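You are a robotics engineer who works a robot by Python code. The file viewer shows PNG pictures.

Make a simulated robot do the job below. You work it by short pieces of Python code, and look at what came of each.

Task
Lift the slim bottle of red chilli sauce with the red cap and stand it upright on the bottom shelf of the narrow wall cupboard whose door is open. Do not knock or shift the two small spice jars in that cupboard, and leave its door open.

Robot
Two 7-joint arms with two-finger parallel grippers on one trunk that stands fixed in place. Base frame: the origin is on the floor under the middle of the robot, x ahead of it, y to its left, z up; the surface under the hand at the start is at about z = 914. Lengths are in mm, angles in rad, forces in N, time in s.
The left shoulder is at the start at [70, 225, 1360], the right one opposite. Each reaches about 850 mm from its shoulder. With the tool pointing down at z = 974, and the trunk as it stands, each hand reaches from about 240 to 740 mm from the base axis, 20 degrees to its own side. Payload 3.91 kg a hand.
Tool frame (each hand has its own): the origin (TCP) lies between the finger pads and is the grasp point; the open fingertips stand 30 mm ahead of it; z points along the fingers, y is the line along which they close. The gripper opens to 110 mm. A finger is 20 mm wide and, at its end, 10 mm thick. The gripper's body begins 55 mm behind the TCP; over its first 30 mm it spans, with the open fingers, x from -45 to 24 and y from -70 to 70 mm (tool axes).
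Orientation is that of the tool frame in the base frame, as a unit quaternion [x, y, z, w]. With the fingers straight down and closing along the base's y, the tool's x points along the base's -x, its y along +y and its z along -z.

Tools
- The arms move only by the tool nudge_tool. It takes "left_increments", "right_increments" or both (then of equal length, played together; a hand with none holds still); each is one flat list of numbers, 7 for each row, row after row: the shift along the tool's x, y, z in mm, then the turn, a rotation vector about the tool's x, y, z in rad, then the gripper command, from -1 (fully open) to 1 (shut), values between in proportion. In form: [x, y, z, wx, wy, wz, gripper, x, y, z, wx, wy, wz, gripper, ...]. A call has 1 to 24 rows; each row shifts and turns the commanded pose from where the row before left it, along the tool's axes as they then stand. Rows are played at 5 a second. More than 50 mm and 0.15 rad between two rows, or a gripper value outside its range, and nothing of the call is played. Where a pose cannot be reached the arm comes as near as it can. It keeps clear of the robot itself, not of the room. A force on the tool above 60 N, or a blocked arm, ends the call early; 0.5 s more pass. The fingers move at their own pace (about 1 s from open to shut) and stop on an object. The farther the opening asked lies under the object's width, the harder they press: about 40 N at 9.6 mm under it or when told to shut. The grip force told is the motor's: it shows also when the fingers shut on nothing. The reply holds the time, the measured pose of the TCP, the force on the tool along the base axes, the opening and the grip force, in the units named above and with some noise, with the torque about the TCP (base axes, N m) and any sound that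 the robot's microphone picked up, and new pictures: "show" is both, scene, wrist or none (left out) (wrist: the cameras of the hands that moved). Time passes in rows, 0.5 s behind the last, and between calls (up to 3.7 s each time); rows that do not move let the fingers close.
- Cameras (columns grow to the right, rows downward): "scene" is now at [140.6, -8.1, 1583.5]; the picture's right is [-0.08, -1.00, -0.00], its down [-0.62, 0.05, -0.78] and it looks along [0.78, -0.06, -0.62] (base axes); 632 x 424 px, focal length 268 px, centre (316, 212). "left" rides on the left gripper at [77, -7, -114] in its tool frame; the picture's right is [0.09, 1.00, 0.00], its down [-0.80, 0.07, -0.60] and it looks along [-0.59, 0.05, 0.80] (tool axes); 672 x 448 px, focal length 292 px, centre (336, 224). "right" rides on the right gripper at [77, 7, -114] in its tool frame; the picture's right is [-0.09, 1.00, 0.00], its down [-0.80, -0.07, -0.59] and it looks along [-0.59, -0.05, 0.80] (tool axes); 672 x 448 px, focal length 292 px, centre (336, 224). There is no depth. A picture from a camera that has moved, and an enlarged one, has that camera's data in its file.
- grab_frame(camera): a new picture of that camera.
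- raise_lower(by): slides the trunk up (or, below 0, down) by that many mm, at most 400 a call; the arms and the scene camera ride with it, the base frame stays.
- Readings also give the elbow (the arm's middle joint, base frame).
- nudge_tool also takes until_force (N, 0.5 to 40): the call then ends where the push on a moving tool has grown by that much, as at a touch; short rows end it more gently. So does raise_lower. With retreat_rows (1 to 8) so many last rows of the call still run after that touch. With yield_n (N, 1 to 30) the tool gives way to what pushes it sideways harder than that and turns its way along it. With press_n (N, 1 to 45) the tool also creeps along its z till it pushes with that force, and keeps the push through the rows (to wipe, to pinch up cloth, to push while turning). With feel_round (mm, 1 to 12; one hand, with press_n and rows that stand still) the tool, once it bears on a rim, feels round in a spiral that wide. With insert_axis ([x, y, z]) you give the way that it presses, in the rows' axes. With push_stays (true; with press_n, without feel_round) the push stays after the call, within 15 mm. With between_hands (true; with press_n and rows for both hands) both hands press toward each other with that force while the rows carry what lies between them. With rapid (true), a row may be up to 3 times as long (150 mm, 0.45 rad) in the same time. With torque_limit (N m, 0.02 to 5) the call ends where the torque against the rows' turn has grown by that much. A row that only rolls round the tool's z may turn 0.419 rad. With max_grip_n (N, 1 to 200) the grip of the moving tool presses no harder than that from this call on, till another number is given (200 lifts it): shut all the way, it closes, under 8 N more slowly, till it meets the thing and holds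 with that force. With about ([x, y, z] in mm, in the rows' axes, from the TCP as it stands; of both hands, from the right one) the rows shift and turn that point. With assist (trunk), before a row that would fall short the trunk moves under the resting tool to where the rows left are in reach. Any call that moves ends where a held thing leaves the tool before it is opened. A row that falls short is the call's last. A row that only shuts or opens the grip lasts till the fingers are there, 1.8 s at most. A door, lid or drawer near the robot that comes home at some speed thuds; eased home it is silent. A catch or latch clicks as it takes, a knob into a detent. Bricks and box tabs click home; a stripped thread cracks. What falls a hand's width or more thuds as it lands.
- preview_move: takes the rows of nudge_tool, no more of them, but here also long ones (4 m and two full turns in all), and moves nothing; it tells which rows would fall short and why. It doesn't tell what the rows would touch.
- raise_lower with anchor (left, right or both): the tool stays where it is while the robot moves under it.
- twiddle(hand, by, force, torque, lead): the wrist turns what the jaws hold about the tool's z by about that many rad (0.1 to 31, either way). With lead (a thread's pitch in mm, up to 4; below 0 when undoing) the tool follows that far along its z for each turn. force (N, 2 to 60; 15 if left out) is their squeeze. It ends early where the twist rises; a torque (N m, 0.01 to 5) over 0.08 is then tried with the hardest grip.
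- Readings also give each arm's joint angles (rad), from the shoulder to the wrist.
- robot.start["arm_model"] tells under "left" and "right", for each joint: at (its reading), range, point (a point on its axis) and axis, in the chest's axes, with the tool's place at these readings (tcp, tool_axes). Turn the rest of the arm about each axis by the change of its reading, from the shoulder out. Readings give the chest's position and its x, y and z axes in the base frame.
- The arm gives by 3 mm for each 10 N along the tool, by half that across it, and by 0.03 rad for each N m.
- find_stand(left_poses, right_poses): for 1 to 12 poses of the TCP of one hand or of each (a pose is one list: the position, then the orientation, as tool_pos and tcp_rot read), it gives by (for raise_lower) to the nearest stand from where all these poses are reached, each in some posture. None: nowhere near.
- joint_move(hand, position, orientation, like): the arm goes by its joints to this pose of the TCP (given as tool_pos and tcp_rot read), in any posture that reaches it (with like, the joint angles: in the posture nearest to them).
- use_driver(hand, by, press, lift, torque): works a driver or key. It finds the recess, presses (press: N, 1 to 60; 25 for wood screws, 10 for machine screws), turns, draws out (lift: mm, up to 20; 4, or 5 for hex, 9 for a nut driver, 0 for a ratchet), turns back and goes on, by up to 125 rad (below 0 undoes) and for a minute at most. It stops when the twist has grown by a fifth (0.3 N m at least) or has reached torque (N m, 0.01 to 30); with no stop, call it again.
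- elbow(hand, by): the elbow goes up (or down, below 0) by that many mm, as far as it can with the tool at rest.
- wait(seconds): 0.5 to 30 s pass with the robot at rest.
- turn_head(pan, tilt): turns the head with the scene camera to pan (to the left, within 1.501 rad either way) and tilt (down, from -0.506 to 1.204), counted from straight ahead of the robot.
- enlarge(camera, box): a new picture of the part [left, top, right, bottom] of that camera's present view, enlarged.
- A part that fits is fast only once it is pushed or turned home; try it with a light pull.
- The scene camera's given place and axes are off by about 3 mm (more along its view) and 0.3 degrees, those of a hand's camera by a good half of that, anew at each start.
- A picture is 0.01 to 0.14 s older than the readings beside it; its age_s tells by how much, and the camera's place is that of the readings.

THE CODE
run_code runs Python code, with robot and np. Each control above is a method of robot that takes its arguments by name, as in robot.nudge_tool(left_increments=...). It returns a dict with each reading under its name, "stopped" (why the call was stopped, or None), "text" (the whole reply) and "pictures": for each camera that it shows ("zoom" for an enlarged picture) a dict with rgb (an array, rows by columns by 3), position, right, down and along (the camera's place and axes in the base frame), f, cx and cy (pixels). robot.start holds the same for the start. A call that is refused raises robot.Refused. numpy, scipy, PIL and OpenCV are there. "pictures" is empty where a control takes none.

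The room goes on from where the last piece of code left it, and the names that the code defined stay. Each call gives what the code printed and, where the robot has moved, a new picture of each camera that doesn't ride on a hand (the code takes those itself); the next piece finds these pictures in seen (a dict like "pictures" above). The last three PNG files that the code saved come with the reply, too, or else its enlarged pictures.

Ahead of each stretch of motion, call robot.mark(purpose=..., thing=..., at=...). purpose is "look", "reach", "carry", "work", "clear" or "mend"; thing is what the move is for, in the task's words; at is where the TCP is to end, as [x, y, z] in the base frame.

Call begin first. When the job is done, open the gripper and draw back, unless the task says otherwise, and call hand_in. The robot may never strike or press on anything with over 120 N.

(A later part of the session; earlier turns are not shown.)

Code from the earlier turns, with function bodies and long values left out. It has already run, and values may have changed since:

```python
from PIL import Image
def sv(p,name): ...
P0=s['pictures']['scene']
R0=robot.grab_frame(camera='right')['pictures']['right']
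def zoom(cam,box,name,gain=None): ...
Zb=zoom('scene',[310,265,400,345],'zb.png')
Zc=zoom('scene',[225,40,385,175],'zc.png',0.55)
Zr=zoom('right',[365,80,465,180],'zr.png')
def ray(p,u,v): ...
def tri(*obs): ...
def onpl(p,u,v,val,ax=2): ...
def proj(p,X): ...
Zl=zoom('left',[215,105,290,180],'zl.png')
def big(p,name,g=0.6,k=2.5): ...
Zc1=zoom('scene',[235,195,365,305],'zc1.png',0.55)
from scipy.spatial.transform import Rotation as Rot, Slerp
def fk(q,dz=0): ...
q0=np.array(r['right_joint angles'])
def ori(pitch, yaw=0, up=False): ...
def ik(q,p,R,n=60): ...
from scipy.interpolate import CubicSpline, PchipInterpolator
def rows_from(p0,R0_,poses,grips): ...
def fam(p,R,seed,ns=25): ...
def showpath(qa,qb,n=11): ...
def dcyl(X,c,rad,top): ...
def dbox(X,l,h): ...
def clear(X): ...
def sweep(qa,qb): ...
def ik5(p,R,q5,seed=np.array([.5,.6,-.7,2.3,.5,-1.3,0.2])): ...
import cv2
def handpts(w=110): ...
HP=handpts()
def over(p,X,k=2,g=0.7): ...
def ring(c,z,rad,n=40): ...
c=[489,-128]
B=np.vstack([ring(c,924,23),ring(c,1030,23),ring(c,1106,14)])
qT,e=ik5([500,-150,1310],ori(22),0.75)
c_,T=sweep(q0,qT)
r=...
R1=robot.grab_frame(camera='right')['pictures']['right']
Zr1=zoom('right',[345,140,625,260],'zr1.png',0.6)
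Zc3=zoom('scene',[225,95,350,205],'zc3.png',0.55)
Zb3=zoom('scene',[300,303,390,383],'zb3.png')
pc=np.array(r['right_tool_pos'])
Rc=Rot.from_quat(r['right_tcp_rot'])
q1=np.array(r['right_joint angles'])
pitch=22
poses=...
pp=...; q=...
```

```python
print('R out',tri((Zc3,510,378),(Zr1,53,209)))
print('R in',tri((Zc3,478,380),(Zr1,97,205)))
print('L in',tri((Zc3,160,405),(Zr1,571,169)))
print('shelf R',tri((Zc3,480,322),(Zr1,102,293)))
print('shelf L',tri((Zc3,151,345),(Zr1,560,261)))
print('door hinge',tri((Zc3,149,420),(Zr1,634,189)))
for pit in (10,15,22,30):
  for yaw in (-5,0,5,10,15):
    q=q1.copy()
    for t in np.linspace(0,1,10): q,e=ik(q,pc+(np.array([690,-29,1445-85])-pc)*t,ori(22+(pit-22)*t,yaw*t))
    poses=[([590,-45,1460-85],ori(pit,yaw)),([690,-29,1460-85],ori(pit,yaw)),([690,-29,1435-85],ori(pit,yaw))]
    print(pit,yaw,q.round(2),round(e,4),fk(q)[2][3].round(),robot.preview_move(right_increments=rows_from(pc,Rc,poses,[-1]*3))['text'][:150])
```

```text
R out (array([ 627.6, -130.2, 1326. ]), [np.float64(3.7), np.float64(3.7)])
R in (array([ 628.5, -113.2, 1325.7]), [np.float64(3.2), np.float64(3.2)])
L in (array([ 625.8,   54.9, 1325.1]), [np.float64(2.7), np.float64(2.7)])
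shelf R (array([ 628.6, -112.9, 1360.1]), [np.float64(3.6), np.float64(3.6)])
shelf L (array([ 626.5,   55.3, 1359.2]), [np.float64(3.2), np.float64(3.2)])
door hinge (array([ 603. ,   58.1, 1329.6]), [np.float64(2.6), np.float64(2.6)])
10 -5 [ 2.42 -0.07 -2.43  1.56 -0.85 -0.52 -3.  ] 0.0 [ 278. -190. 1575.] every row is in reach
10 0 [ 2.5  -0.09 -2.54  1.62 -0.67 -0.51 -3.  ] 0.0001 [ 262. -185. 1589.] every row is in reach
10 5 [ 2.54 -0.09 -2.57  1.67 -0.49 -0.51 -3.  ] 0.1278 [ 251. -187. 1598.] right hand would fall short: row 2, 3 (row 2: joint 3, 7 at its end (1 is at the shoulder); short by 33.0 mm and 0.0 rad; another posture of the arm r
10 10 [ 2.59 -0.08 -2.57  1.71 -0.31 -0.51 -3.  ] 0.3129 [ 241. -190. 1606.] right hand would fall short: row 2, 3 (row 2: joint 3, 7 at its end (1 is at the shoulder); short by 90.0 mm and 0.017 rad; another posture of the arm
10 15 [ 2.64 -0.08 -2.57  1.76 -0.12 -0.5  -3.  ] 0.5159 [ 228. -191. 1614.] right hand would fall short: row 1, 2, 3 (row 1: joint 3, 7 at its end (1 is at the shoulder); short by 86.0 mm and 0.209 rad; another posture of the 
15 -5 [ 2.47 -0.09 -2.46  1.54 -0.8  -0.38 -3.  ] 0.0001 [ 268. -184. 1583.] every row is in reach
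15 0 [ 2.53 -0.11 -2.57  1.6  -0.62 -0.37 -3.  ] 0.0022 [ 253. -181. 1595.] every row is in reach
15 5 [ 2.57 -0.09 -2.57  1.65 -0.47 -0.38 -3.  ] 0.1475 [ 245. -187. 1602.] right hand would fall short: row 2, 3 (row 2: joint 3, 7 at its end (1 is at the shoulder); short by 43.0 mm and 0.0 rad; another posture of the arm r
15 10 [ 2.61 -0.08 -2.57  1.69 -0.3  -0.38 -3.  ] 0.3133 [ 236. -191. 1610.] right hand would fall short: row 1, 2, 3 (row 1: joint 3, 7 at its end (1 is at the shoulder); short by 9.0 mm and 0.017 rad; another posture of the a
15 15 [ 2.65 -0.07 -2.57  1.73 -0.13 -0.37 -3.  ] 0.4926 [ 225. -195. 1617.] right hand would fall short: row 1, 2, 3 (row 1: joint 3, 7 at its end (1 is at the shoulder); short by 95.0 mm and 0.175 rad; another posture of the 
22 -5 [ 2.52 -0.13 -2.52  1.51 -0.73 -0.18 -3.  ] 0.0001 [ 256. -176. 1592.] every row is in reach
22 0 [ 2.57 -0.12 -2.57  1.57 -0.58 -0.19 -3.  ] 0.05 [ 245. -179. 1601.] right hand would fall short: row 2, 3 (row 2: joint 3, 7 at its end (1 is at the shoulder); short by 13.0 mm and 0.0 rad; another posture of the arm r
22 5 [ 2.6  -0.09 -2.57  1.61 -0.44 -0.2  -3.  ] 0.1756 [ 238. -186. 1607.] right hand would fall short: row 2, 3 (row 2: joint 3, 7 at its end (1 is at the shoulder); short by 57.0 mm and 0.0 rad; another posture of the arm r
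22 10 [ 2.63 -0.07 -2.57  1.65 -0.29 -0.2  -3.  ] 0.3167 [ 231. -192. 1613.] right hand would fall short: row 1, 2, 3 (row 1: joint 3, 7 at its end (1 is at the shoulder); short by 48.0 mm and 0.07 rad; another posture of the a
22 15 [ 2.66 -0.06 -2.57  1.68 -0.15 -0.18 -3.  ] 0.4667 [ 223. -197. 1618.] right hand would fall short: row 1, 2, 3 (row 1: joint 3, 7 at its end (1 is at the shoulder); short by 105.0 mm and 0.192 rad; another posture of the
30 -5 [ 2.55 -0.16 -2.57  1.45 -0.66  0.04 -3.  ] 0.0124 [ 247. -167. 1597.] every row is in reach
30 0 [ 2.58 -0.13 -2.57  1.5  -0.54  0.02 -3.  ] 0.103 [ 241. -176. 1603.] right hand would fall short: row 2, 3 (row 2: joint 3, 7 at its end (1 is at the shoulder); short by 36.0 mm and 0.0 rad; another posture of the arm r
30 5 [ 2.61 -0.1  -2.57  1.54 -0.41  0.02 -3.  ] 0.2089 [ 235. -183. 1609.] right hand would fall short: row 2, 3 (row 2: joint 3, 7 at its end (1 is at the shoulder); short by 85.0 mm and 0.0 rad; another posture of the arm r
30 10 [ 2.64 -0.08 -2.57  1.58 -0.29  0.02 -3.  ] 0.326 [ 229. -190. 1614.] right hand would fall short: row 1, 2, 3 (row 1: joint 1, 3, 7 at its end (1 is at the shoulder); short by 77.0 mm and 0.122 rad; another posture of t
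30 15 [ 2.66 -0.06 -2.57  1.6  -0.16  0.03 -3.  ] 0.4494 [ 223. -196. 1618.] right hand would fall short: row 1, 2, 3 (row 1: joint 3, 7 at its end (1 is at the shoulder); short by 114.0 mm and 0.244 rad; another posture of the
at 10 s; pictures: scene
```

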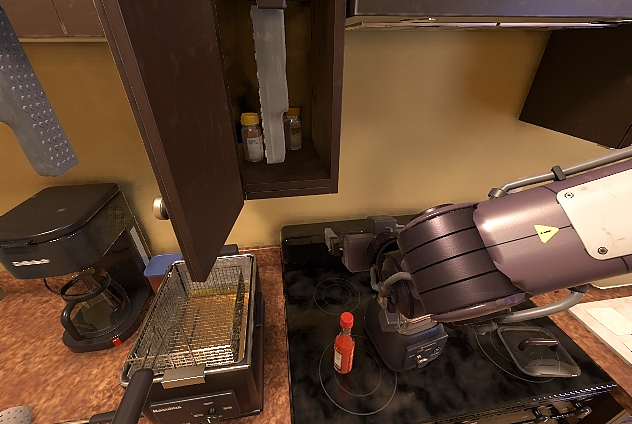

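```python
def pv(poses,p0=None,R0_=None):
    return robot.preview_move(right_increments=rows_from(pc if p0 is None else p0,Rc if R0_ is None else R0_,poses,[-1]*len(poses)))['text'][:170]
def simq(poses,q,n=6):
    pp,Rp=fk(q)[0],Rot.from_matrix(fk(q)[1]);out=[]
    for p,R in poses:
        sl=Slerp([0,1],Rot.concatenate([Rp,R]));em=0
        for t in np.linspace(0,1,n+1)[1:]:
            q,e=ik(q,pp+(np.array(p)-pp)*t,sl(t));em=max(em,e)
        pp,Rp=np.array(p,float),R;out.append((q.copy(),em))
    return out
def segd(X,a,b):
    t=np.clip((X-a)@(b-a)/((b-a)@(b-a)),0,1);return np.linalg.norm(X-a-t[:,None]*(b-a),axis=1).min()
LH=Rot.from_quat(r['left_tcp_rot']).apply(HP)+r['left_tool_pos']
for pit in (18,22):
  for yaw in (0,-8,-15,-22):
    poses=[([482,-130,1220],ori(pit,yaw/2)),([468,-125,1130],ori(pit,yaw)),([468,-123,1045],ori(pit,yaw)),([489,-127,1005],ori(pit,yaw))]
    o=simq(poses,q1);print(pit,yaw,[(q.round(2).tolist(),round(e,3)) for q,e in o[1:]],pv(poses))
print()
for pit in (18,):
  for yaw in (-3,-6,-9):
    poses=[([530,-125,1420-85],ori(pit,0)),([575,-80,1465-85],ori(pit,yaw/3)),([630,-45,1465-85],ori(pit,yaw*.7)),([685,-35,1460-85],ori(pit,yaw)),([685,-35,1435-85],ori(pit,yaw))]
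    print(pit,yaw,pv(poses))
    for q,e in simq(poses,q1):
        pts=fk(q)[2];print('   ',q.round(2),round(e,3),pts[3].round(),pts[4].round(),round(segd(LH,pts[3],pts[4])))
```

```text
18 0 [([2.12, -0.4, -2.57, 2.28, -1.47, -0.94, -1.69], np.float64(0.174)), ([1.79, -0.4, -2.57, 2.05, -1.47, -1.01, -1.58], np.float64(0.507)), ([1.53, 0.14, -2.47, 1.86, -1.47, -1.51, -2.36], np.float64(0.529))] right hand would fall short: row 2, 3, 4 (row 2: joint 3, 5 at its end (1 is at the shoulder); short by 25.0 mm and 0.017 rad; another posture of the arm reaches the last
18 -8 [([2.13, -0.4, -2.57, 2.23, -1.47, -0.75, -1.68], np.float64(0.108)), ([1.79, -0.4, -2.57, 1.99, -1.47, -0.84, -1.6], np.float64(0.423)), ([1.63, -0.32, -2.57, 1.82, -1.47, -1.01, -1.76], np.float64(0.468))] right hand would fall short: row 2, 3, 4 (row 2: the arm would meet the robot's body; short by 43.0 mm and 0.035 rad; another posture of the arm reaches the last pose; wi
18 -15 [([2.13, -0.4, -2.55, 2.18, -1.47, -0.59, -1.68], np.float64(0.115)), ([1.79, -0.4, -2.57, 1.93, -1.47, -0.7, -1.62], np.float64(0.37)), ([1.64, -0.4, -2.57, 1.78, -1.47, -0.82, -1.73], np.float64(0.432))] right hand would fall short: row 2, 3, 4 (row 2: the arm would meet the robot's body; short by 57.0 mm and 0.087 rad; another posture of the arm reaches the last pose; wi
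18 -22 [([2.13, -0.4, -2.52, 2.11, -1.47, -0.45, -1.7], np.float64(0.135)), ([1.78, -0.4, -2.57, 1.87, -1.47, -0.56, -1.64], np.float64(0.334)), ([1.63, -0.4, -2.57, 1.7, -1.47, -0.69, -1.75], np.float64(0.389))] right hand would fall short: row 2, 3, 4 (row 2: the arm would meet the robot's body; short by 69.0 mm and 0.14 rad; another posture of the arm reaches the last pose; wit
22 0 [([2.1, -0.13, -2.53, 2.29, -1.46, -1.02, -2.02], np.float64(0.0)), ([1.8, -0.25, -2.57, 2.06, -1.47, -1.11, -1.84], np.float64(0.278)), ([1.67, 0.11, -2.57, 1.95, -1.11, -1.37, -2.6], np.float64(0.228))] right hand would fall short: row 3, 4 (row 3: joint 3, 5 at its end (1 is at the shoulder); short by 74.0 mm and 0.0 rad; another posture of the arm reaches the last pose
22 -8 [([2.15, -0.3, -2.53, 2.25, -1.46, -0.78, -1.85], np.float64(0.0)), ([1.84, -0.4, -2.57, 2.03, -1.47, -0.86, -1.73], np.float64(0.278)), ([1.64, -0.17, -2.57, 1.84, -1.47, -1.1, -1.97], np.float64(0.286))] right hand would fall short: row 2, 3, 4 (row 2: the arm would meet the robot's body; short by 11.0 mm and 0.017 rad; another posture of the arm reaches the last pose; wi
22 -15 [([2.17, -0.37, -2.5, 2.2, -1.46, -0.61, -1.81], np.float64(0.0)), ([1.83, -0.4, -2.57, 1.98, -1.47, -0.72, -1.72], np.float64(0.224)), ([1.66, -0.3, -2.57, 1.8, -1.47, -0.88, -1.87], np.float64(0.27))] right hand would fall short: row 2, 3, 4 (row 2: the arm would meet the robot's body; short by 20.0 mm and 0.035 rad; another posture of the arm reaches the last pose; wi
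22 -22 [([2.17, -0.4, -2.48, 2.14, -1.47, -0.45, -1.79], np.float64(0.006)), ([1.83, -0.4, -2.57, 1.91, -1.47, -0.58, -1.72], np.float64(0.192)), ([1.67, -0.37, -2.57, 1.75, -1.47, -0.7, -1.83], np.float64(0.262))] right hand would fall short: row 2, 3, 4 (row 2: the arm would meet the robot's body; short by 43.0 mm and 0.087 rad; another posture of the arm reaches the last pose; wi

18 -3 every row is in reach
    [ 2.7   0.43 -2.35  2.31 -0.96 -0.62 -2.99] 0.0 [ 203. -337. 1606.] [ 305. -118. 1454.] 131
    [ 2.72  0.24 -2.33  2.06 -0.91 -0.43 -3.  ] 0.0 [ 203. -284. 1624.] [ 339.  -71. 1489.] 76
    [ 2.64  0.05 -2.39  1.81 -0.82 -0.36 -3.  ] 0.0 [ 228. -227. 1617.] [ 391.  -33. 1485.] 76
    [ 2.57 -0.1  -2.53  1.58 -0.69 -0.26 -3.  ] 0.0 [ 246. -184. 1601.] [ 442.  -20. 1474.] 88
    [ 2.51 -0.09 -2.52  1.59 -0.71 -0.33 -3.  ] 0.0 [ 259. -186. 1592.] [ 445.  -19. 1453.] 95
18 -6 every row is in reach
    [ 2.7   0.43 -2.35  2.31 -0.96 -0.62 -2.99] 0.0 [ 203. -337. 1606.] [ 305. -118. 1454.] 131
    [ 2.69  0.26 -2.29  2.05 -0.96 -0.44 -2.99] 0.0 [ 210. -286. 1620.] [ 340.  -67. 1490.] 73
    [ 2.6   0.06 -2.34  1.78 -0.91 -0.37 -3.  ] 0.0 [ 238. -229. 1610.] [ 392.  -24. 1486.] 73
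    [ 2.53 -0.09 -2.47  1.54 -0.79 -0.27 -3.  ] 0.0 [ 255. -185. 1595.] [ 443.   -7. 1475.] 85
    [ 2.47 -0.08 -2.46  1.56 -0.82 -0.34 -3.  ] 0.0 [ 268. -188. 1584.] [ 446.   -6. 1454.] 93
18 -9 every row is in reach
    [ 2.7   0.43 -2.35  2.31 -0.96 -0.62 -2.99] 0.0 [ 203. -337. 1606.] [ 305. -118. 1454.] 131
    [ 2.66  0.26 -2.26  2.04 -1.01 -0.45 -2.98] 0.0 [ 217. -288. 1616.] [ 341.  -63. 1490.] 69
    [ 2.56  0.07 -2.29  1.75 -0.99 -0.38 -2.99] 0.0 [ 247. -230. 1604.] [ 393.  -15. 1486.] 70
    [ 2.48 -0.09 -2.42  1.5  -0.89 -0.28 -3.  ] 0.0 [ 264. -184. 1587.] [ 445.    6. 1475.] 83
    [ 2.42 -0.08 -2.4   1.51 -0.92 -0.35 -3.  ] 0.0 [ 277. -188. 1575.] [ 449.    6. 1454.] 92
at 10 s; pictures: scene
```

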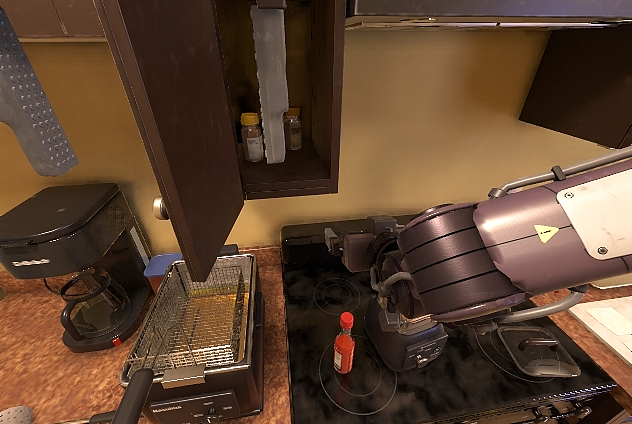

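```python
PIT=19
def smooth(p0,R0_,wps,n):
    P=np.array([p0]+[w[0] for w in wps],float);Rs=Rot.concatenate([R0_]+[w[1] for w in wps])
    sarc=np.r_[0,np.cumsum(np.linalg.norm(np.diff(P,axis=0),axis=1))];sarc/=sarc[-1]
    sp=PchipInterpolator(sarc,P);sl=Slerp(sarc,Rs)
    t=np.linspace(0,1,n+1)[1:];u=np.clip(0.25*t+0.75*(3*t**2-2*t**3),0,1)
    return [(sp(a),sl(a)) for a in u]
def cur(h='right'): return np.array(r[h+'_tool_pos']),Rot.from_quat(r[h+'_tcp_rot'])
def gcmd(w): return 1-2*w/110
def brief(r):
    print('stopped',r['stopped'],'clock',r['clock'])
    for k in('right_tool_pos','right_tcp_rot','right_contact_force','right_torque','right_grip_width','right_finger_force','right_joint angles','right_elbow','left_tool_pos','trunk travel left (down, up)'):print(' ',k,r.get(k))
    print('  other',{k:v for k,v in r.items() if not k.startswith(('left_','right_','chest','trunk','head')) and k not in('text','pictures','clock','stopped')})
pc,Rc=cur()
poses=smooth(pc,Rc,[([472,-127,1245],ori(PIT))],4)
rows=rows_from(pc,Rc,poses,[gcmd(86)]*4)
t=robot.preview_move(right_increments=rows)['text'];print(t)
print(pv([poses[-1],([489,-127,1222],ori(PIT))]))
if 'every row' in t:
    robot.mark(purpose='reach',thing='bottle of red chilli sauce',at=[489,-127,1002])
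    r=robot.nudge_tool(right_increments=rows);brief(r)
    if not r['stopped'] and np.linalg.norm(np.array(r['right_tool_pos'])-[472,-127,1245])<5:
        r=robot.raise_lower(by=-220);brief(r)
        R2=robot.grab_frame(camera='right')['pictures']['right']
        c=[489,-127];B=np.vstack([ring(c,922,22),ring(c,1020,22)])
        Image.fromarray(over(R2,B,2)).save('r2.png')
```

```text
every row is in reach
every row is in reach
stopped None clock 11.8
  right_tool_pos [472.0, -124.6, 1243.3]
  right_tcp_rot [-0.002, 0.816, 0.002, 0.578]
  right_contact_force [-0.3, 0.3, 0.1]
  right_torque [0.0, 0.0, 0.02]
  right_grip_width 86.1
  right_finger_force 0.0
  right_joint angles [2.477, 0.19, -2.32, 2.477, -1.306, -0.834, -2.416]
  right_elbow [265.9, -268.4, 1587.9]
  left_tool_pos [303.8, 52.8, 1561.0]
  trunk travel left (down, up) [-855.0, 85.0]
  other {"right joints allow a turn about the tool's z of": [5.411, -0.698]}
stopped None clock 15.2
  right_tool_pos [471.5, -125.4, 1023.4]
  right_tcp_rot [-0.002, 0.816, 0.002, 0.578]
  right_contact_force [0.1, 0.2, -0.4]
  right_torque [-0.01, 0.01, 0.0]
  right_grip_width 86.1
  right_finger_force 0.0
  right_joint angles [2.48, 0.187, -2.321, 2.477, -1.302, -0.833, -2.414]
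  right_elbow [263.4, -266.8, 1365.4]
  left_tool_pos [302.8, 52.5, 1340.9]
  trunk travel left (down, up) [-635.0, 305.0]
  other {}
at 15 s; pictures: scene, r2.png
```

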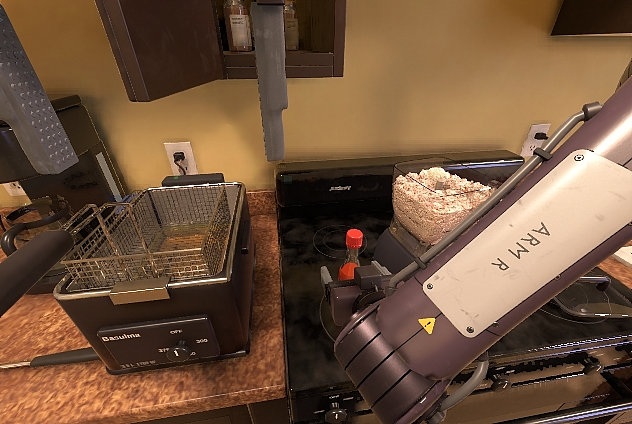

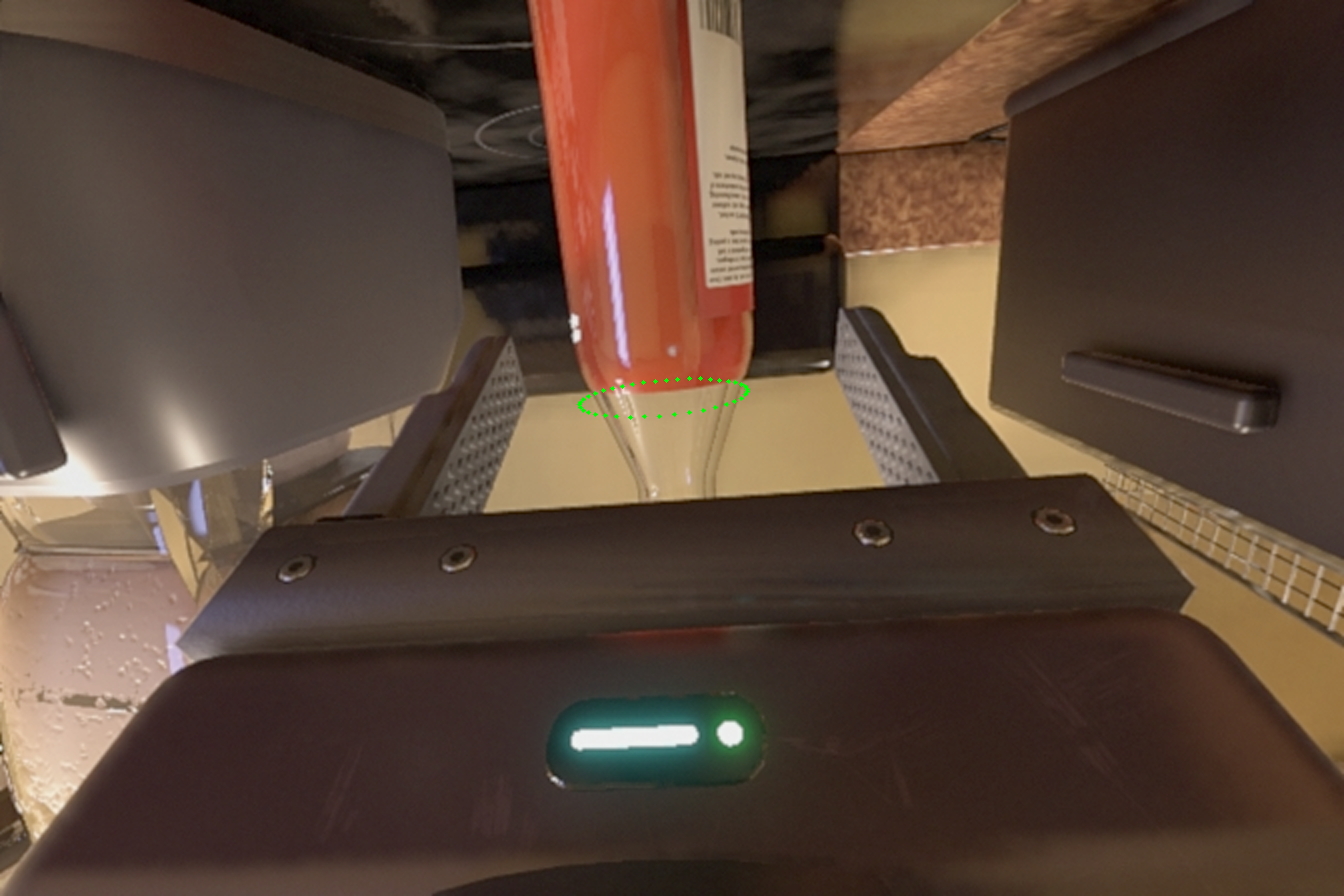

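```python
for z in (912,916,920,924,928):
    a=onpl(R2,262,23,z);ctr=onpl(R0,385,155,z);print(z,a,ctr,onpl(Zr,160,336,z),onpl(Zl,345,295,z))
Zb4=zoom('scene',[310,220,400,300],'zb4.png')
# bottle axis bearing and range from its two edges
for (ul,vl),(ur,vr) in (((270,50),(373,45)),((282,140),(376,132))):
    o,d1=ray(R2,ul,vl);_,d2=ray(R2,ur,vr);a1=np.arctan2(d1[1],d1[0]);a2=np.arctan2(d2[1],d2[0]);am=(a1+a2)/2
    print('y at x=489',o[1]+(489-o[0])*np.tan(am),'radius',(489-o[0])/np.cos(am)*np.sin(abs(a2-a1)/2))
pc,Rc=cur()
print(pv([([490,-127,996],ori(20))]))
```

```text
912 [ 567.2 -168.4  912. ] [ 568.4 -149.   912. ] [ 567.  -165.4  912. ] [ 570.1 -152.4  912. ]
916 [ 555.3 -165.7  916. ] [ 566.6 -149.5  916. ] [ 565.2 -165.8  916. ] [ 568.3 -151.4  916. ]
920 [ 543.3 -163.1  920. ] [ 564.9 -150.1  920. ] [ 563.5 -166.2  920. ] [ 566.5 -150.4  920. ]
924 [ 531.3 -160.4  924. ] [ 563.1 -150.7  924. ] [ 561.7 -166.7  924. ] [ 564.8 -149.3  924. ]
928 [ 519.4 -157.8  928. ] [ 561.3 -151.3  928. ] [ 560.  -167.1  928. ] [ 563.  -148.3  928. ]
zb4.png (424, 632, 3) {'position': array([ 142.4,  -13.2, 1373.1]), 'right': array([-1.496e-01, -9.888e-01,  6.000e-04]), 'down': array([-0.5266,  0.0792, -0.8464]), 'along': array([ 0.8369, -0.1269, -0.5325]), 'f': 1419.7, 'cx': 109.3, 'cy': -42.4, 'age_s': 0.025}
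y at x=489 -125.41444428996267 radius 23.172119132503315
y at x=489 -125.5780567531025 radius 23.03272540540518
every row is in reach
at 15 s; pictures: scene, zb4.png
```

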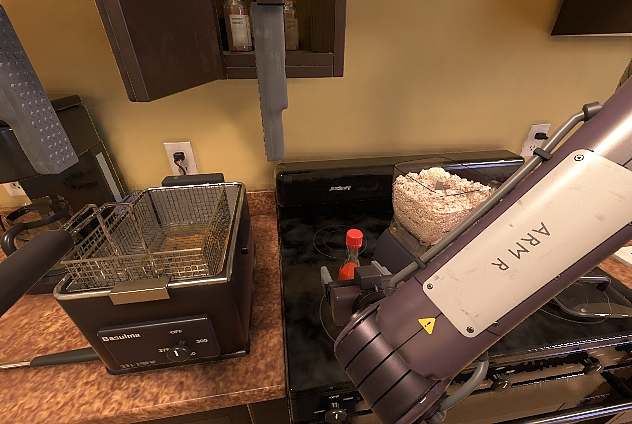

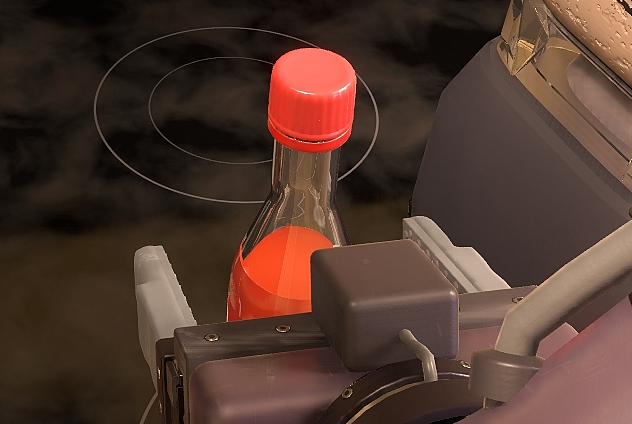

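```python
print(tri((Zb4,315,67),(Zb,344,92),(Zb3,327,72)))
poses=smooth(pc,Rc,[([490,-125.8,994],ori(PIT))],3)
poses+= [poses[-1]]
rows=rows_from(pc,Rc,poses,[gcmd(80),gcmd(72),gcmd(64),1])
robot.mark(purpose='reach',thing='bottle of red chilli sauce',at=[490,-125.8,994])
r=robot.nudge_tool(right_increments=rows,show='wrist');brief(r)
big(r['pictures']['right'],'r3.png',0.7,1.5)
pG,RG=cur()
```

```text
(array([ 490.5, -132.5, 1104.3]), [np.float64(0.6), np.float64(0.3), np.float64(0.5)])
stopped None clock 17.8
  right_tool_pos [489.1, -126.1, 993.8]
  right_tcp_rot [0.0, 0.813, -0.002, 0.582]
  right_contact_force [-0.5, 0.5, -0.4]
  right_torque [0.0, 0.01, 0.02]
  right_grip_width 45.2
  right_finger_force 39.6
  right_joint angles [2.372, 0.134, -2.396, 2.391, -1.29, -0.932, -2.402]
  right_elbow [290.8, -250.0, 1346.7]
  left_tool_pos [305.0, 52.1, 1341.1]
  trunk travel left (down, up) [-635.0, 305.0]
  other {"right joints allow a turn about the tool's z of": [5.585, -0.698]}
at 18 s; pictures: scene, r3.png
```

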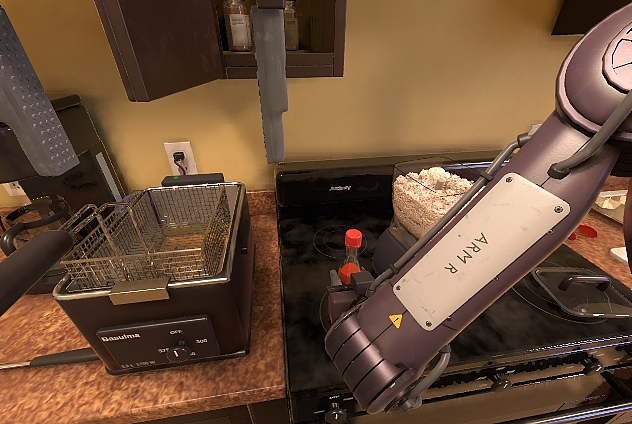

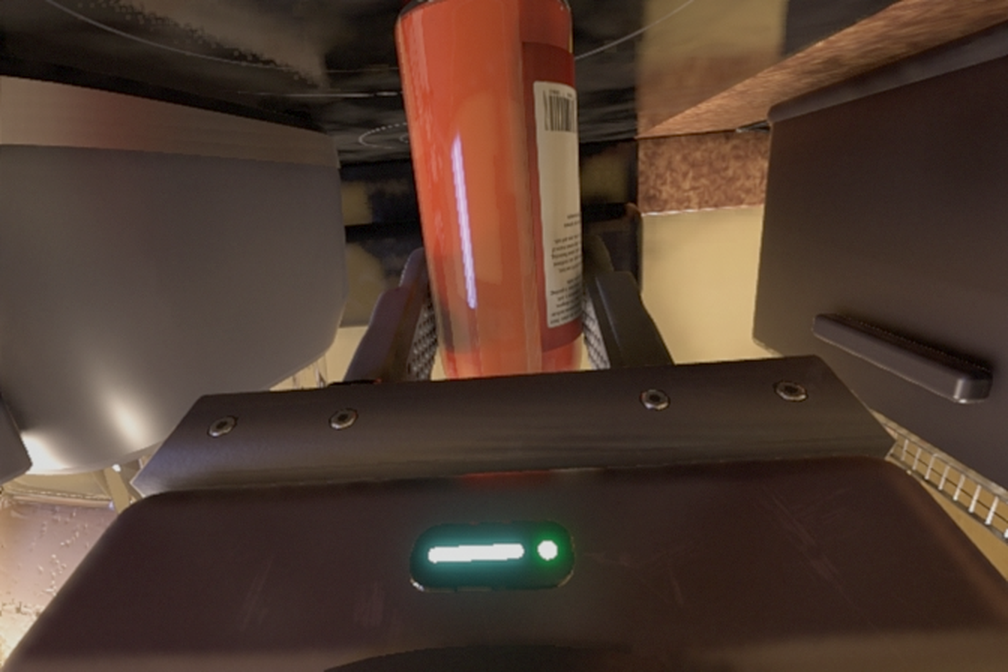

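```python
robot.mark(purpose='carry',thing='bottle of red chilli sauce',at=[683,-33,1440])
r=robot.raise_lower(by=304);brief(r)
R4=robot.grab_frame(camera='right')['pictures']['right'];big(R4,'r4.png',0.7,1.5)
pc,Rc=cur();pl,Rl=cur('left');print(r['left_joint angles'])
for d in ([0,60,0],[0,90,0],[-10,90,-10],[0,100,-20],[10,100,-20]):
    print(d,robot.preview_move(left_increments=rows_from(pl,Rl,[(pl+d,Rl)],[-1]))['text'])
```

```text
stopped None clock 22.0
  right_tool_pos [490.3, -126.1, 1298.1]
  right_tcp_rot [0.0, 0.813, -0.002, 0.582]
  right_contact_force [0.3, 0.6, -2.6]
  right_torque [0.01, 0.01, 0.0]
  right_grip_width 45.2
  right_finger_force 40.0
  right_joint angles [2.372, 0.131, -2.396, 2.391, -1.292, -0.932, -2.396]
  right_elbow [287.8, -250.1, 1647.4]
  left_tool_pos [304.4, 52.7, 1644.4]
  trunk travel left (down, up) [-939.0, 1.0]
  other {}
[2.951, 0.367, -2.201, 1.518, 1.023, 2.007, -1.225]
[0, 60, 0] left hand would fall short: row 1 (row 1: joint 1, 6 at its end (1 is at the shoulder); short by 51.0 mm and 0.0 rad; no clear posture reaches the last pose from here; it does with the tool turned by [-0.262, 0.0, 0.0] rad about the base axes; with assist the robot looks for a place from which the rows are in reach)
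[0, 90, 0] left hand would fall short: row 1 (row 1: joint 1, 6 at its end (1 is at the shoulder); short by 80.0 mm and 0.0 rad; no clear posture reaches the last pose from here; it does with the tool turned by [-0.262, 0.0, 0.0] rad about the base axes; with assist the robot looks for a place from which the rows are in reach)
[-10, 90, -10] left hand would fall short: row 1 (row 1: joint 1, 6 at its end (1 is at the shoulder); short by 81.0 mm and 0.0 rad; no clear posture reaches the last pose from here; it does with the tool turned by [-0.262, 0.0, 0.0] rad about the base axes; with assist the robot looks for a place from which the rows are in reach)
[0, 100, -20] left hand would fall short: row 1 (row 1: joint 1, 6 at its end (1 is at the shoulder); short by 90.0 mm and 0.0 rad; no clear posture reaches the last pose from here; it does with the tool turned by [-0.524, 0.0, 0.0] rad about the base axes; with assist the robot looks for a place from which the rows are in reach)
[10, 100, -20] left hand would fall short: row 1 (row 1: joint 1, 6 at its end (1 is at the shoulder); short by 90.0 mm and 0.0 rad; no clear posture reaches the last pose from here; it does with the tool turned by [-0.262, 0.0, 0.0] rad about the base axes; with assist the robot looks for a place from which the rows are in reach)
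at 22 s; pictures: scene, r4.png
```

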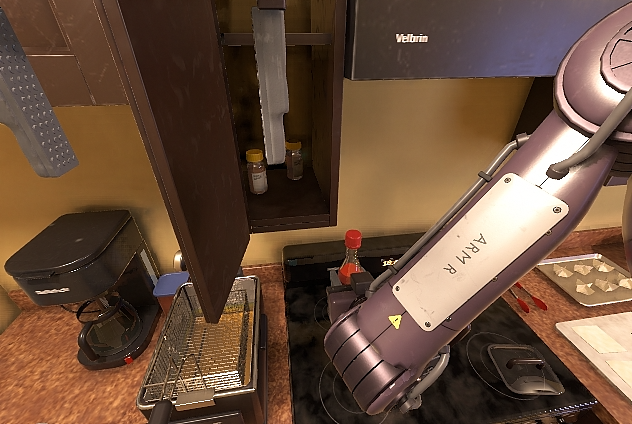

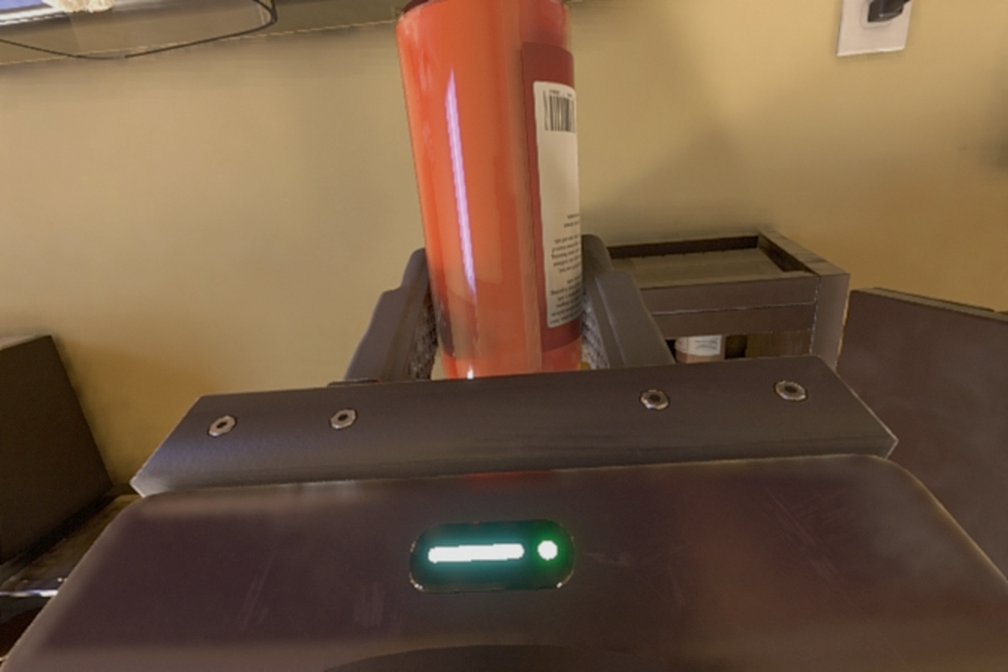

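```python
CH=np.array(r['chest position']);CA=np.array(r['chest axes']).T
q2=np.array(r['right_joint angles']);print(fk(q2)[0],pc)
Zc5=zoom('scene',[228,130,353,240],'zc5.png',0.55)
def bott(p): return np.vstack([ring(p,p[2]-80,24,12),ring(p,p[2]+15,24,12),ring(p,p[2]+114,15,12)])
def cl2(p,R,w=46):
    X=np.vstack([R.apply(handpts(w))+p,bott(p)])
    return dict(R=dbox(X,[626,-133,1324],[900,-111,2200]),B=dbox(X,[626,-133,1324],[900,70,1361]),L=dbox(X,[600,54,1324],[900,75,2200]),hood=dbox(X,[586,-900,1625],[900,-133,2200]),jar=dcyl(X,[765,42],24,1465))
def yw(a): return Rot.from_euler('z',a,degrees=True)*RG
wps=[([520,-122,1400],yw(0)),([570,-88,1457],yw(0)),([622,-52,1463],yw(-1.5)),([683,-34,1458],yw(-4))]
poses=smooth(pc,Rc,wps,16)
Lo=Rl.apply(handpts(110))+pl;Lc=Rl.apply(handpts(0))+pl
for (p,R),(q,e) in zip(poses,simq(poses,q2,2)):
    pts=fk(q)[2]
    print(p.round(),q.round(2),round(e,3),'L',round(segd(Lo,pts[3],pts[4])),round(segd(Lc,pts[3],pts[4])),{k:round(v) for k,v in cl2(p,R).items()})
print(robot.preview_move(right_increments=rows_from(pc,Rc,poses+[([683,-34,1432],yw(-4))],[1]*17))['text'])
print('jar1 top',tri((Zc3,168,76),(Zc,202,105),(Zc1,172,69)))
```

```text
[ 485.59888374 -124.09191816 1300.61079517] [ 490.3 -126.1 1298.1]
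zc5.png (424, 632, 3) {'position': array([ 144.4,  -13.3, 1677.1]), 'right': array([-1.496e-01, -9.888e-01,  6.000e-04]), 'down': array([-0.5272,  0.0792, -0.8461]), 'along': array([ 0.8365, -0.1269, -0.5331]), 'f': 1032.5, 'cx': 414.3, 'cy': 316.1, 'age_s': 0.028}
[ 491. -126. 1306.] [ 2.39  0.19 -2.39  2.39 -1.23 -0.93 -2.5 ] 0.0 L 177 220 {'R': 105, 'B': 105, 'L': 167, 'hood': 220, 'jar': 253}
[ 493. -126. 1320.] [ 2.44  0.23 -2.38  2.4  -1.19 -0.89 -2.57] 0.0 L 174 215 {'R': 102, 'B': 101, 'L': 165, 'hood': 206, 'jar': 251}
[ 497. -126. 1337.] [ 2.49  0.28 -2.36  2.4  -1.15 -0.85 -2.66] 0.0 L 168 208 {'R': 98, 'B': 97, 'L': 163, 'hood': 189, 'jar': 248}
[ 502. -125. 1357.] [ 2.55  0.33 -2.35  2.39 -1.1  -0.79 -2.75] 0.0 L 160 198 {'R': 92, 'B': 92, 'L': 160, 'hood': 169, 'jar': 243}
[ 510. -124. 1378.] [ 2.61  0.37 -2.35  2.37 -1.05 -0.72 -2.84] 0.0 L 148 188 {'R': 85, 'B': 86, 'L': 156, 'hood': 147, 'jar': 236}
[ 519. -122. 1399.] [ 2.67  0.4  -2.35  2.34 -1.   -0.66 -2.91] 0.0 L 136 180 {'R': 76, 'B': 83, 'L': 151, 'hood': 124, 'jar': 227}
[ 532. -116. 1421.] [ 2.72  0.39 -2.35  2.29 -0.95 -0.58 -2.97] 0.0 L 121 168 {'R': 63, 'B': 70, 'L': 142, 'hood': 99, 'jar': 213}
[ 549. -104. 1443.] [ 2.76  0.33 -2.37  2.21 -0.89 -0.49 -2.99] 0.0 L 102 151 {'R': 46, 'B': 53, 'L': 127, 'hood': 75, 'jar': 193}
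[ 567.  -90. 1456.] [ 2.77  0.25 -2.39  2.12 -0.84 -0.43 -3.  ] 0.0 L 88 137 {'R': 27, 'B': 38, 'L': 107, 'hood': 64, 'jar': 169}
[ 587.  -75. 1460.] [ 2.74  0.19 -2.39  2.02 -0.83 -0.4  -3.  ] 0.0 L 80 124 {'R': 8, 'B': 24, 'L': 82, 'hood': 66, 'jar': 145}
[ 608.  -60. 1463.] [ 2.7   0.12 -2.4   1.92 -0.81 -0.37 -3.  ] 0.0 L 76 117 {'R': 18, 'B': 22, 'L': 57, 'hood': 76, 'jar': 119}
[ 628.  -49. 1463.] [ 2.66  0.05 -2.42  1.82 -0.79 -0.33 -3.  ] 0.0 L 77 118 {'R': 24, 'B': 22, 'L': 40, 'hood': 84, 'jar': 96}
[ 647.  -43. 1462.] [ 2.63  0.   -2.45  1.74 -0.77 -0.31 -3.  ] 0.0 L 79 117 {'R': 21, 'B': 21, 'L': 32, 'hood': 90, 'jar': 76}
[ 663.  -38. 1461.] [ 2.6  -0.04 -2.47  1.67 -0.75 -0.28 -3.  ] 0.0 L 81 115 {'R': 13, 'B': 20, 'L': 25, 'hood': 95, 'jar': 60}
[ 675.  -35. 1459.] [ 2.58 -0.08 -2.5   1.61 -0.74 -0.26 -3.  ] 0.0 L 83 115 {'R': 16, 'B': 18, 'L': 22, 'hood': 97, 'jar': 49}
[ 683.  -34. 1458.] [ 2.56 -0.1  -2.51  1.57 -0.72 -0.25 -3.  ] 0.0 L 84 115 {'R': 17, 'B': 17, 'L': 19, 'hood': 99, 'jar': 42}
every row is in reach
jar1 top (array([ 777.3,   40.5, 1459.4]), [np.float64(0.2), np.float64(0.3), np.float64(0.2)])
at 22 s; pictures: scene, zc5.png
```

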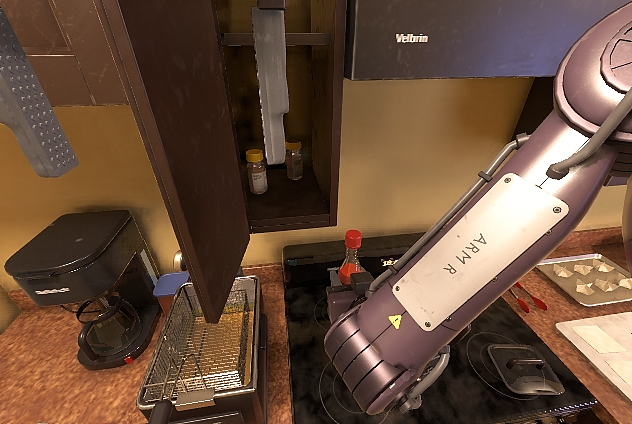

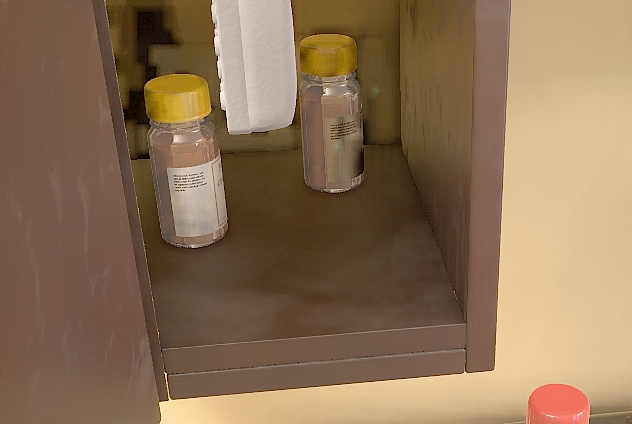

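```python
wps=[([518,-119,1400],yw(0)),([560,-76,1458],yw(0)),([606,-44,1464],yw(-1))]
poses=smooth(pc,Rc,wps,14)
nxt=smooth(*poses[-1],[([645,-34,1463],yw(-2.5)),([684,-32,1454],yw(-4))],6)
for (p,R),(q,e) in zip(poses+nxt,simq(poses+nxt,q2,2)):
    pts=fk(q)[2]
    print(p.round(),round(e,3),'L',round(segd(Rl.apply(handpts(15))+pl,pts[3],pts[4])),{k:round(v) for k,v in cl2(p,R).items()})
t=robot.preview_move(right_increments=rows_from(pc,Rc,poses+nxt,[1]*20))['text'];print(t)
if 'every row' in t:
    robot.mark(purpose='carry',thing='bottle of red chilli sauce',at=[684,-32,1440])
    r=robot.nudge_tool(right_increments=rows_from(pc,Rc,poses,[1]*14),left_increments=[0,0,0,0,0,0,gcmd(15)]*14,show='wrist');brief(r)
    R5=r['pictures']['right'];big(R5,'r5.png',0.6,1.5)
```

```text
[ 491. -126. 1306.] 0.0 L 214 {'R': 105, 'B': 105, 'L': 167, 'hood': 220, 'jar': 253}
[ 493. -126. 1319.] 0.0 L 210 {'R': 101, 'B': 101, 'L': 165, 'hood': 207, 'jar': 251}
[ 497. -125. 1335.] 0.0 L 203 {'R': 98, 'B': 98, 'L': 163, 'hood': 191, 'jar': 248}
[ 502. -124. 1354.] 0.0 L 193 {'R': 93, 'B': 93, 'L': 160, 'hood': 172, 'jar': 243}
[ 508. -122. 1374.] 0.0 L 182 {'R': 87, 'B': 87, 'L': 156, 'hood': 151, 'jar': 237}
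[ 516. -120. 1394.] 0.0 L 172 {'R': 79, 'B': 85, 'L': 150, 'hood': 130, 'jar': 229}
[ 525. -115. 1414.] 0.0 L 161 {'R': 70, 'B': 77, 'L': 143, 'hood': 109, 'jar': 219}
[ 536. -102. 1435.] 0.0 L 144 {'R': 59, 'B': 66, 'L': 128, 'hood': 88, 'jar': 203}
[ 548.  -88. 1451.] 0.0 L 126 {'R': 46, 'B': 55, 'L': 110, 'hood': 75, 'jar': 185}
[ 561.  -75. 1458.] 0.0 L 113 {'R': 33, 'B': 44, 'L': 96, 'hood': 71, 'jar': 167}
[ 575.  -64. 1461.] 0.0 L 104 {'R': 24, 'B': 34, 'L': 82, 'hood': 74, 'jar': 150}
[ 589.  -55. 1463.] 0.0 L 100 {'R': 23, 'B': 26, 'L': 66, 'hood': 79, 'jar': 134}
[ 599.  -48. 1464.] 0.0 L 98 {'R': 29, 'B': 23, 'L': 53, 'hood': 84, 'jar': 121}
[ 606.  -44. 1464.] 0.0 L 98 {'R': 33, 'B': 23, 'L': 46, 'hood': 88, 'jar': 114}
[ 614.  -41. 1464.] 0.0 L 100 {'R': 36, 'B': 23, 'L': 38, 'hood': 90, 'jar': 106}
[ 628.  -37. 1464.] 0.0 L 103 {'R': 37, 'B': 23, 'L': 28, 'hood': 94, 'jar': 91}
[ 645.  -34. 1463.] 0.0 L 108 {'R': 27, 'B': 22, 'L': 23, 'hood': 97, 'jar': 74}
[ 662.  -33. 1460.] 0.0 L 114 {'R': 18, 'B': 19, 'L': 20, 'hood': 98, 'jar': 58}
[ 676.  -32. 1456.] 0.0 L 115 {'R': 19, 'B': 15, 'L': 19, 'hood': 101, 'jar': 46}
[ 684.  -32. 1454.] 0.0 L 116 {'R': 19, 'B': 13, 'L': 16, 'hood': 103, 'jar': 40}
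every row is in reach
stopped None clock 25.9
  right_tool_pos [604.0, -42.9, 1464.8]
  right_tcp_rot [0.007, 0.812, -0.004, 0.584]
  right_contact_force [0.5, 0.2, -3.3]
  right_torque [0.03, 0.03, 0.01]
  right_grip_width 45.2
  right_finger_force 40.0
  right_joint angles [2.648, 0.143, -2.286, 1.909, -0.92, -0.389, -3.005]
  right_elbow [219.7, -252.5, 1700.8]
  left_tool_pos [301.8, 51.6, 1645.6]
  trunk travel left (down, up) [-939.0, 1.0]
  other {"left joints allow a turn about the tool's z of": [0.873, -3.84], "right joints allow a turn about the tool's z of": [6.283, -0.175]}
at 26 s; pictures: scene, r5.png
```

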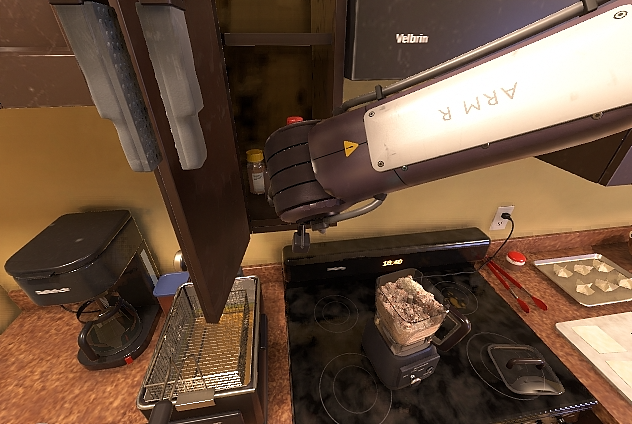

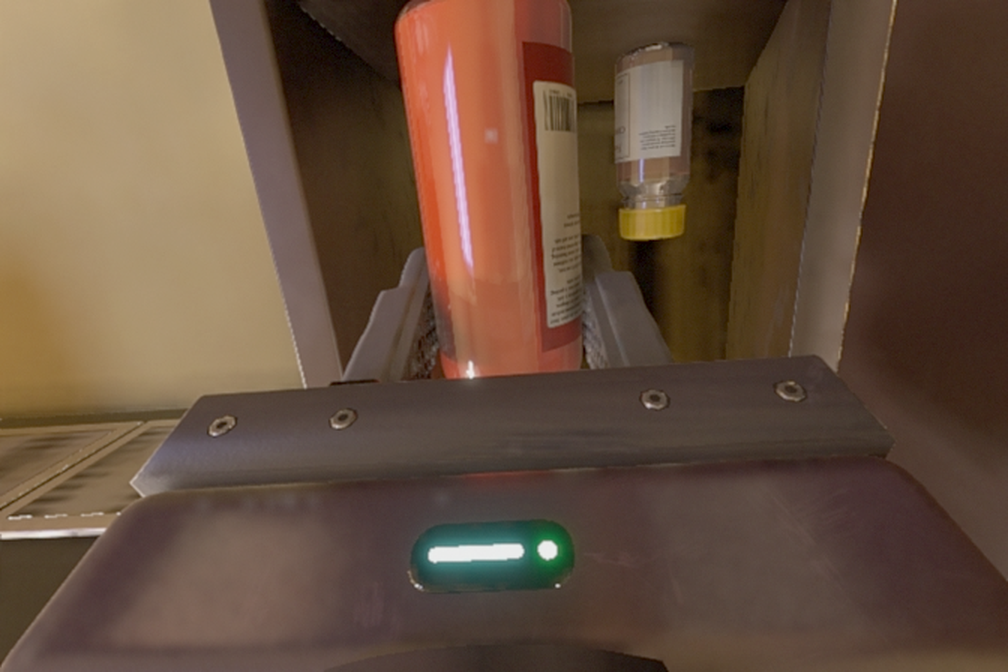

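```python
wr=onpl(R5,303/1.5,200/1.5,627,0);wl=onpl(R5,809/1.5,200/1.5,627,0);print('walls',wr,wl)
j1=tri((R5,652/1.5,236/1.5),(Zc5,176,84));print('jar1',j1)
pc,Rc=cur()
ok=abs(wr[1]+113)<6 and abs(wl[1]-55)<6
nxt=smooth(pc,Rc,[([645,-33,1462],yw(-2.5)),([684,-32,1450],yw(-3.5))],6)
rows=rows_from(pc,Rc,nxt,[1]*6)
t=robot.preview_move(right_increments=rows_from(pc,Rc,nxt+[([684,-32,1430],yw(-3.5))],[1]*7))['text'];print(ok,t)
def tilt(R): return np.degrees(np.arccos((R*RG.inv()).apply([0,0,1])[2])),(R*RG.inv()).apply([0,0,1]).round(3)
if ok and 'every row' in t:
    robot.mark(purpose='carry',thing='bottle of red chilli sauce',at=[684,-32,1440])
    r=robot.nudge_tool(right_increments=rows);brief(r)
    pc,Rc=cur();print(tilt(Rc))
    if not r['stopped'] and np.linalg.norm(pc-[684,-32,1450])<6 and np.linalg.norm(r['right_contact_force'])<6:
        poses=[(pc+[0,0,-2.5*i],Rc) for i in range(1,9)]
        r=robot.nudge_tool(right_increments=rows_from(pc,Rc,poses,[1]*8),until_force=3.5,show='wrist');brief(r)
        print(tilt(cur()[1]))
        R6=r['pictures']['right'];big(R6,'r6.png',0.6,1.5)
```

```text
walls [ 627.  -108.8 1424.2] [ 627.    61.1 1438.9]
jar1 (array([ 758.1,   42.3, 1462.5]), [np.float64(4.1), np.float64(4.1)])
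False every row is in reach
at 26 s; pictures: scene
```

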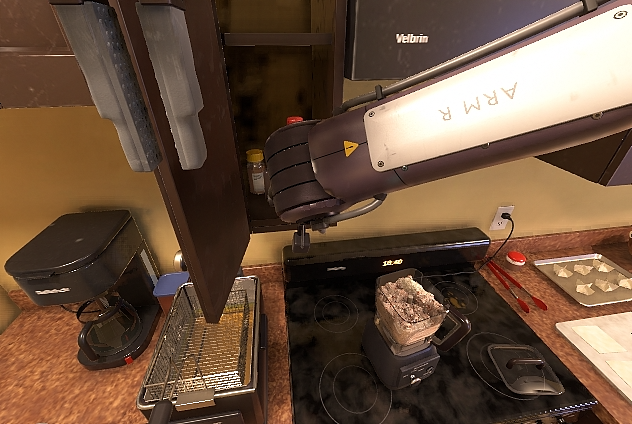

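```python
nxt=smooth(pc,Rc,[([645,-30,1462],yw(-3)),([684,-28,1450],yw(-4.5))],6)
rows=rows_from(pc,Rc,nxt,[1]*6)
t=robot.preview_move(right_increments=rows_from(pc,Rc,nxt+[([684,-28,1430],yw(-4.5))],[1]*7))['text'];print(t)
if 'every row' in t:
    robot.mark(purpose='carry',thing='bottle of red chilli sauce',at=[684,-28,1440])
    r=robot.nudge_tool(right_increments=rows);brief(r)
    pc,Rc=cur();print(tilt(Rc))
    if not r['stopped'] and np.linalg.norm(pc-[684,-28,1450])<6 and np.linalg.norm(r['right_contact_force'])<6:
        poses=[(pc+[0,0,-2.5*i],Rc) for i in range(1,9)]
        r=robot.nudge_tool(right_increments=rows_from(pc,Rc,poses,[1]*8),until_force=3.5,show='wrist');brief(r)
        print(tilt(cur()[1]))
        R6=r['pictures']['right'];big(R6,'r6.png',0.6,1.5)
```

```text
every row is in reach
stopped None clock 28.3
  right_tool_pos [685.3, -30.9, 1450.4]
  right_tcp_rot [0.033, 0.814, -0.023, 0.579]
  right_contact_force [-0.1, -0.6, -2.9]
  right_torque [-0.01, 0.02, 0.01]
  right_grip_width 45.2
  right_finger_force 39.7
  right_joint angles [2.534, -0.086, -2.473, 1.571, -0.773, -0.267, -3.004]
  right_elbow [253.8, -188.0, 1681.2]
  left_tool_pos [302.3, 51.9, 1645.5]
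  trunk travel left (down, up) [-939.0, 1.0]
  other {"right joints allow a turn about the tool's z of": [6.283, 0.0]}
(np.float64(0.41793077201161183), array([ 0.006, -0.004,  1.   ]))
stopped stopped in row 7 (right hand): the force on the tool changed by as much as was asked; the commanded pose now lies on the row's line, as far along as the tool got clock 30.1
  right_tool_pos [685.2, -31.5, 1440.0]
  right_tcp_rot [0.035, 0.813, -0.024, 0.581]
  right_contact_force [-0.4, 0.4, 0.0]
  right_torque [0.0, 0.0, 0.01]
  right_grip_width 45.2
  right_finger_force 39.5
  right_joint angles [2.52, -0.091, -2.478, 1.581, -0.773, -0.295, -2.988]
  right_elbow [257.6, -187.9, 1674.8]
  left_tool_pos [302.0, 51.9, 1645.5]
  trunk travel left (down, up) [-939.0, 1.0]
  other {"right joints allow a turn about the tool's z of": [6.283, 0.0], 'stopped in row 7 (right hand)': "the force on the tool changed by as much as was asked; the commanded pose now lies on the row's line, as far along as the tool got"}
(np.float64(0.297102401964042), array([ 0.001, -0.005,  1.   ]))
at 30 s; pictures: scene, r6.png
```

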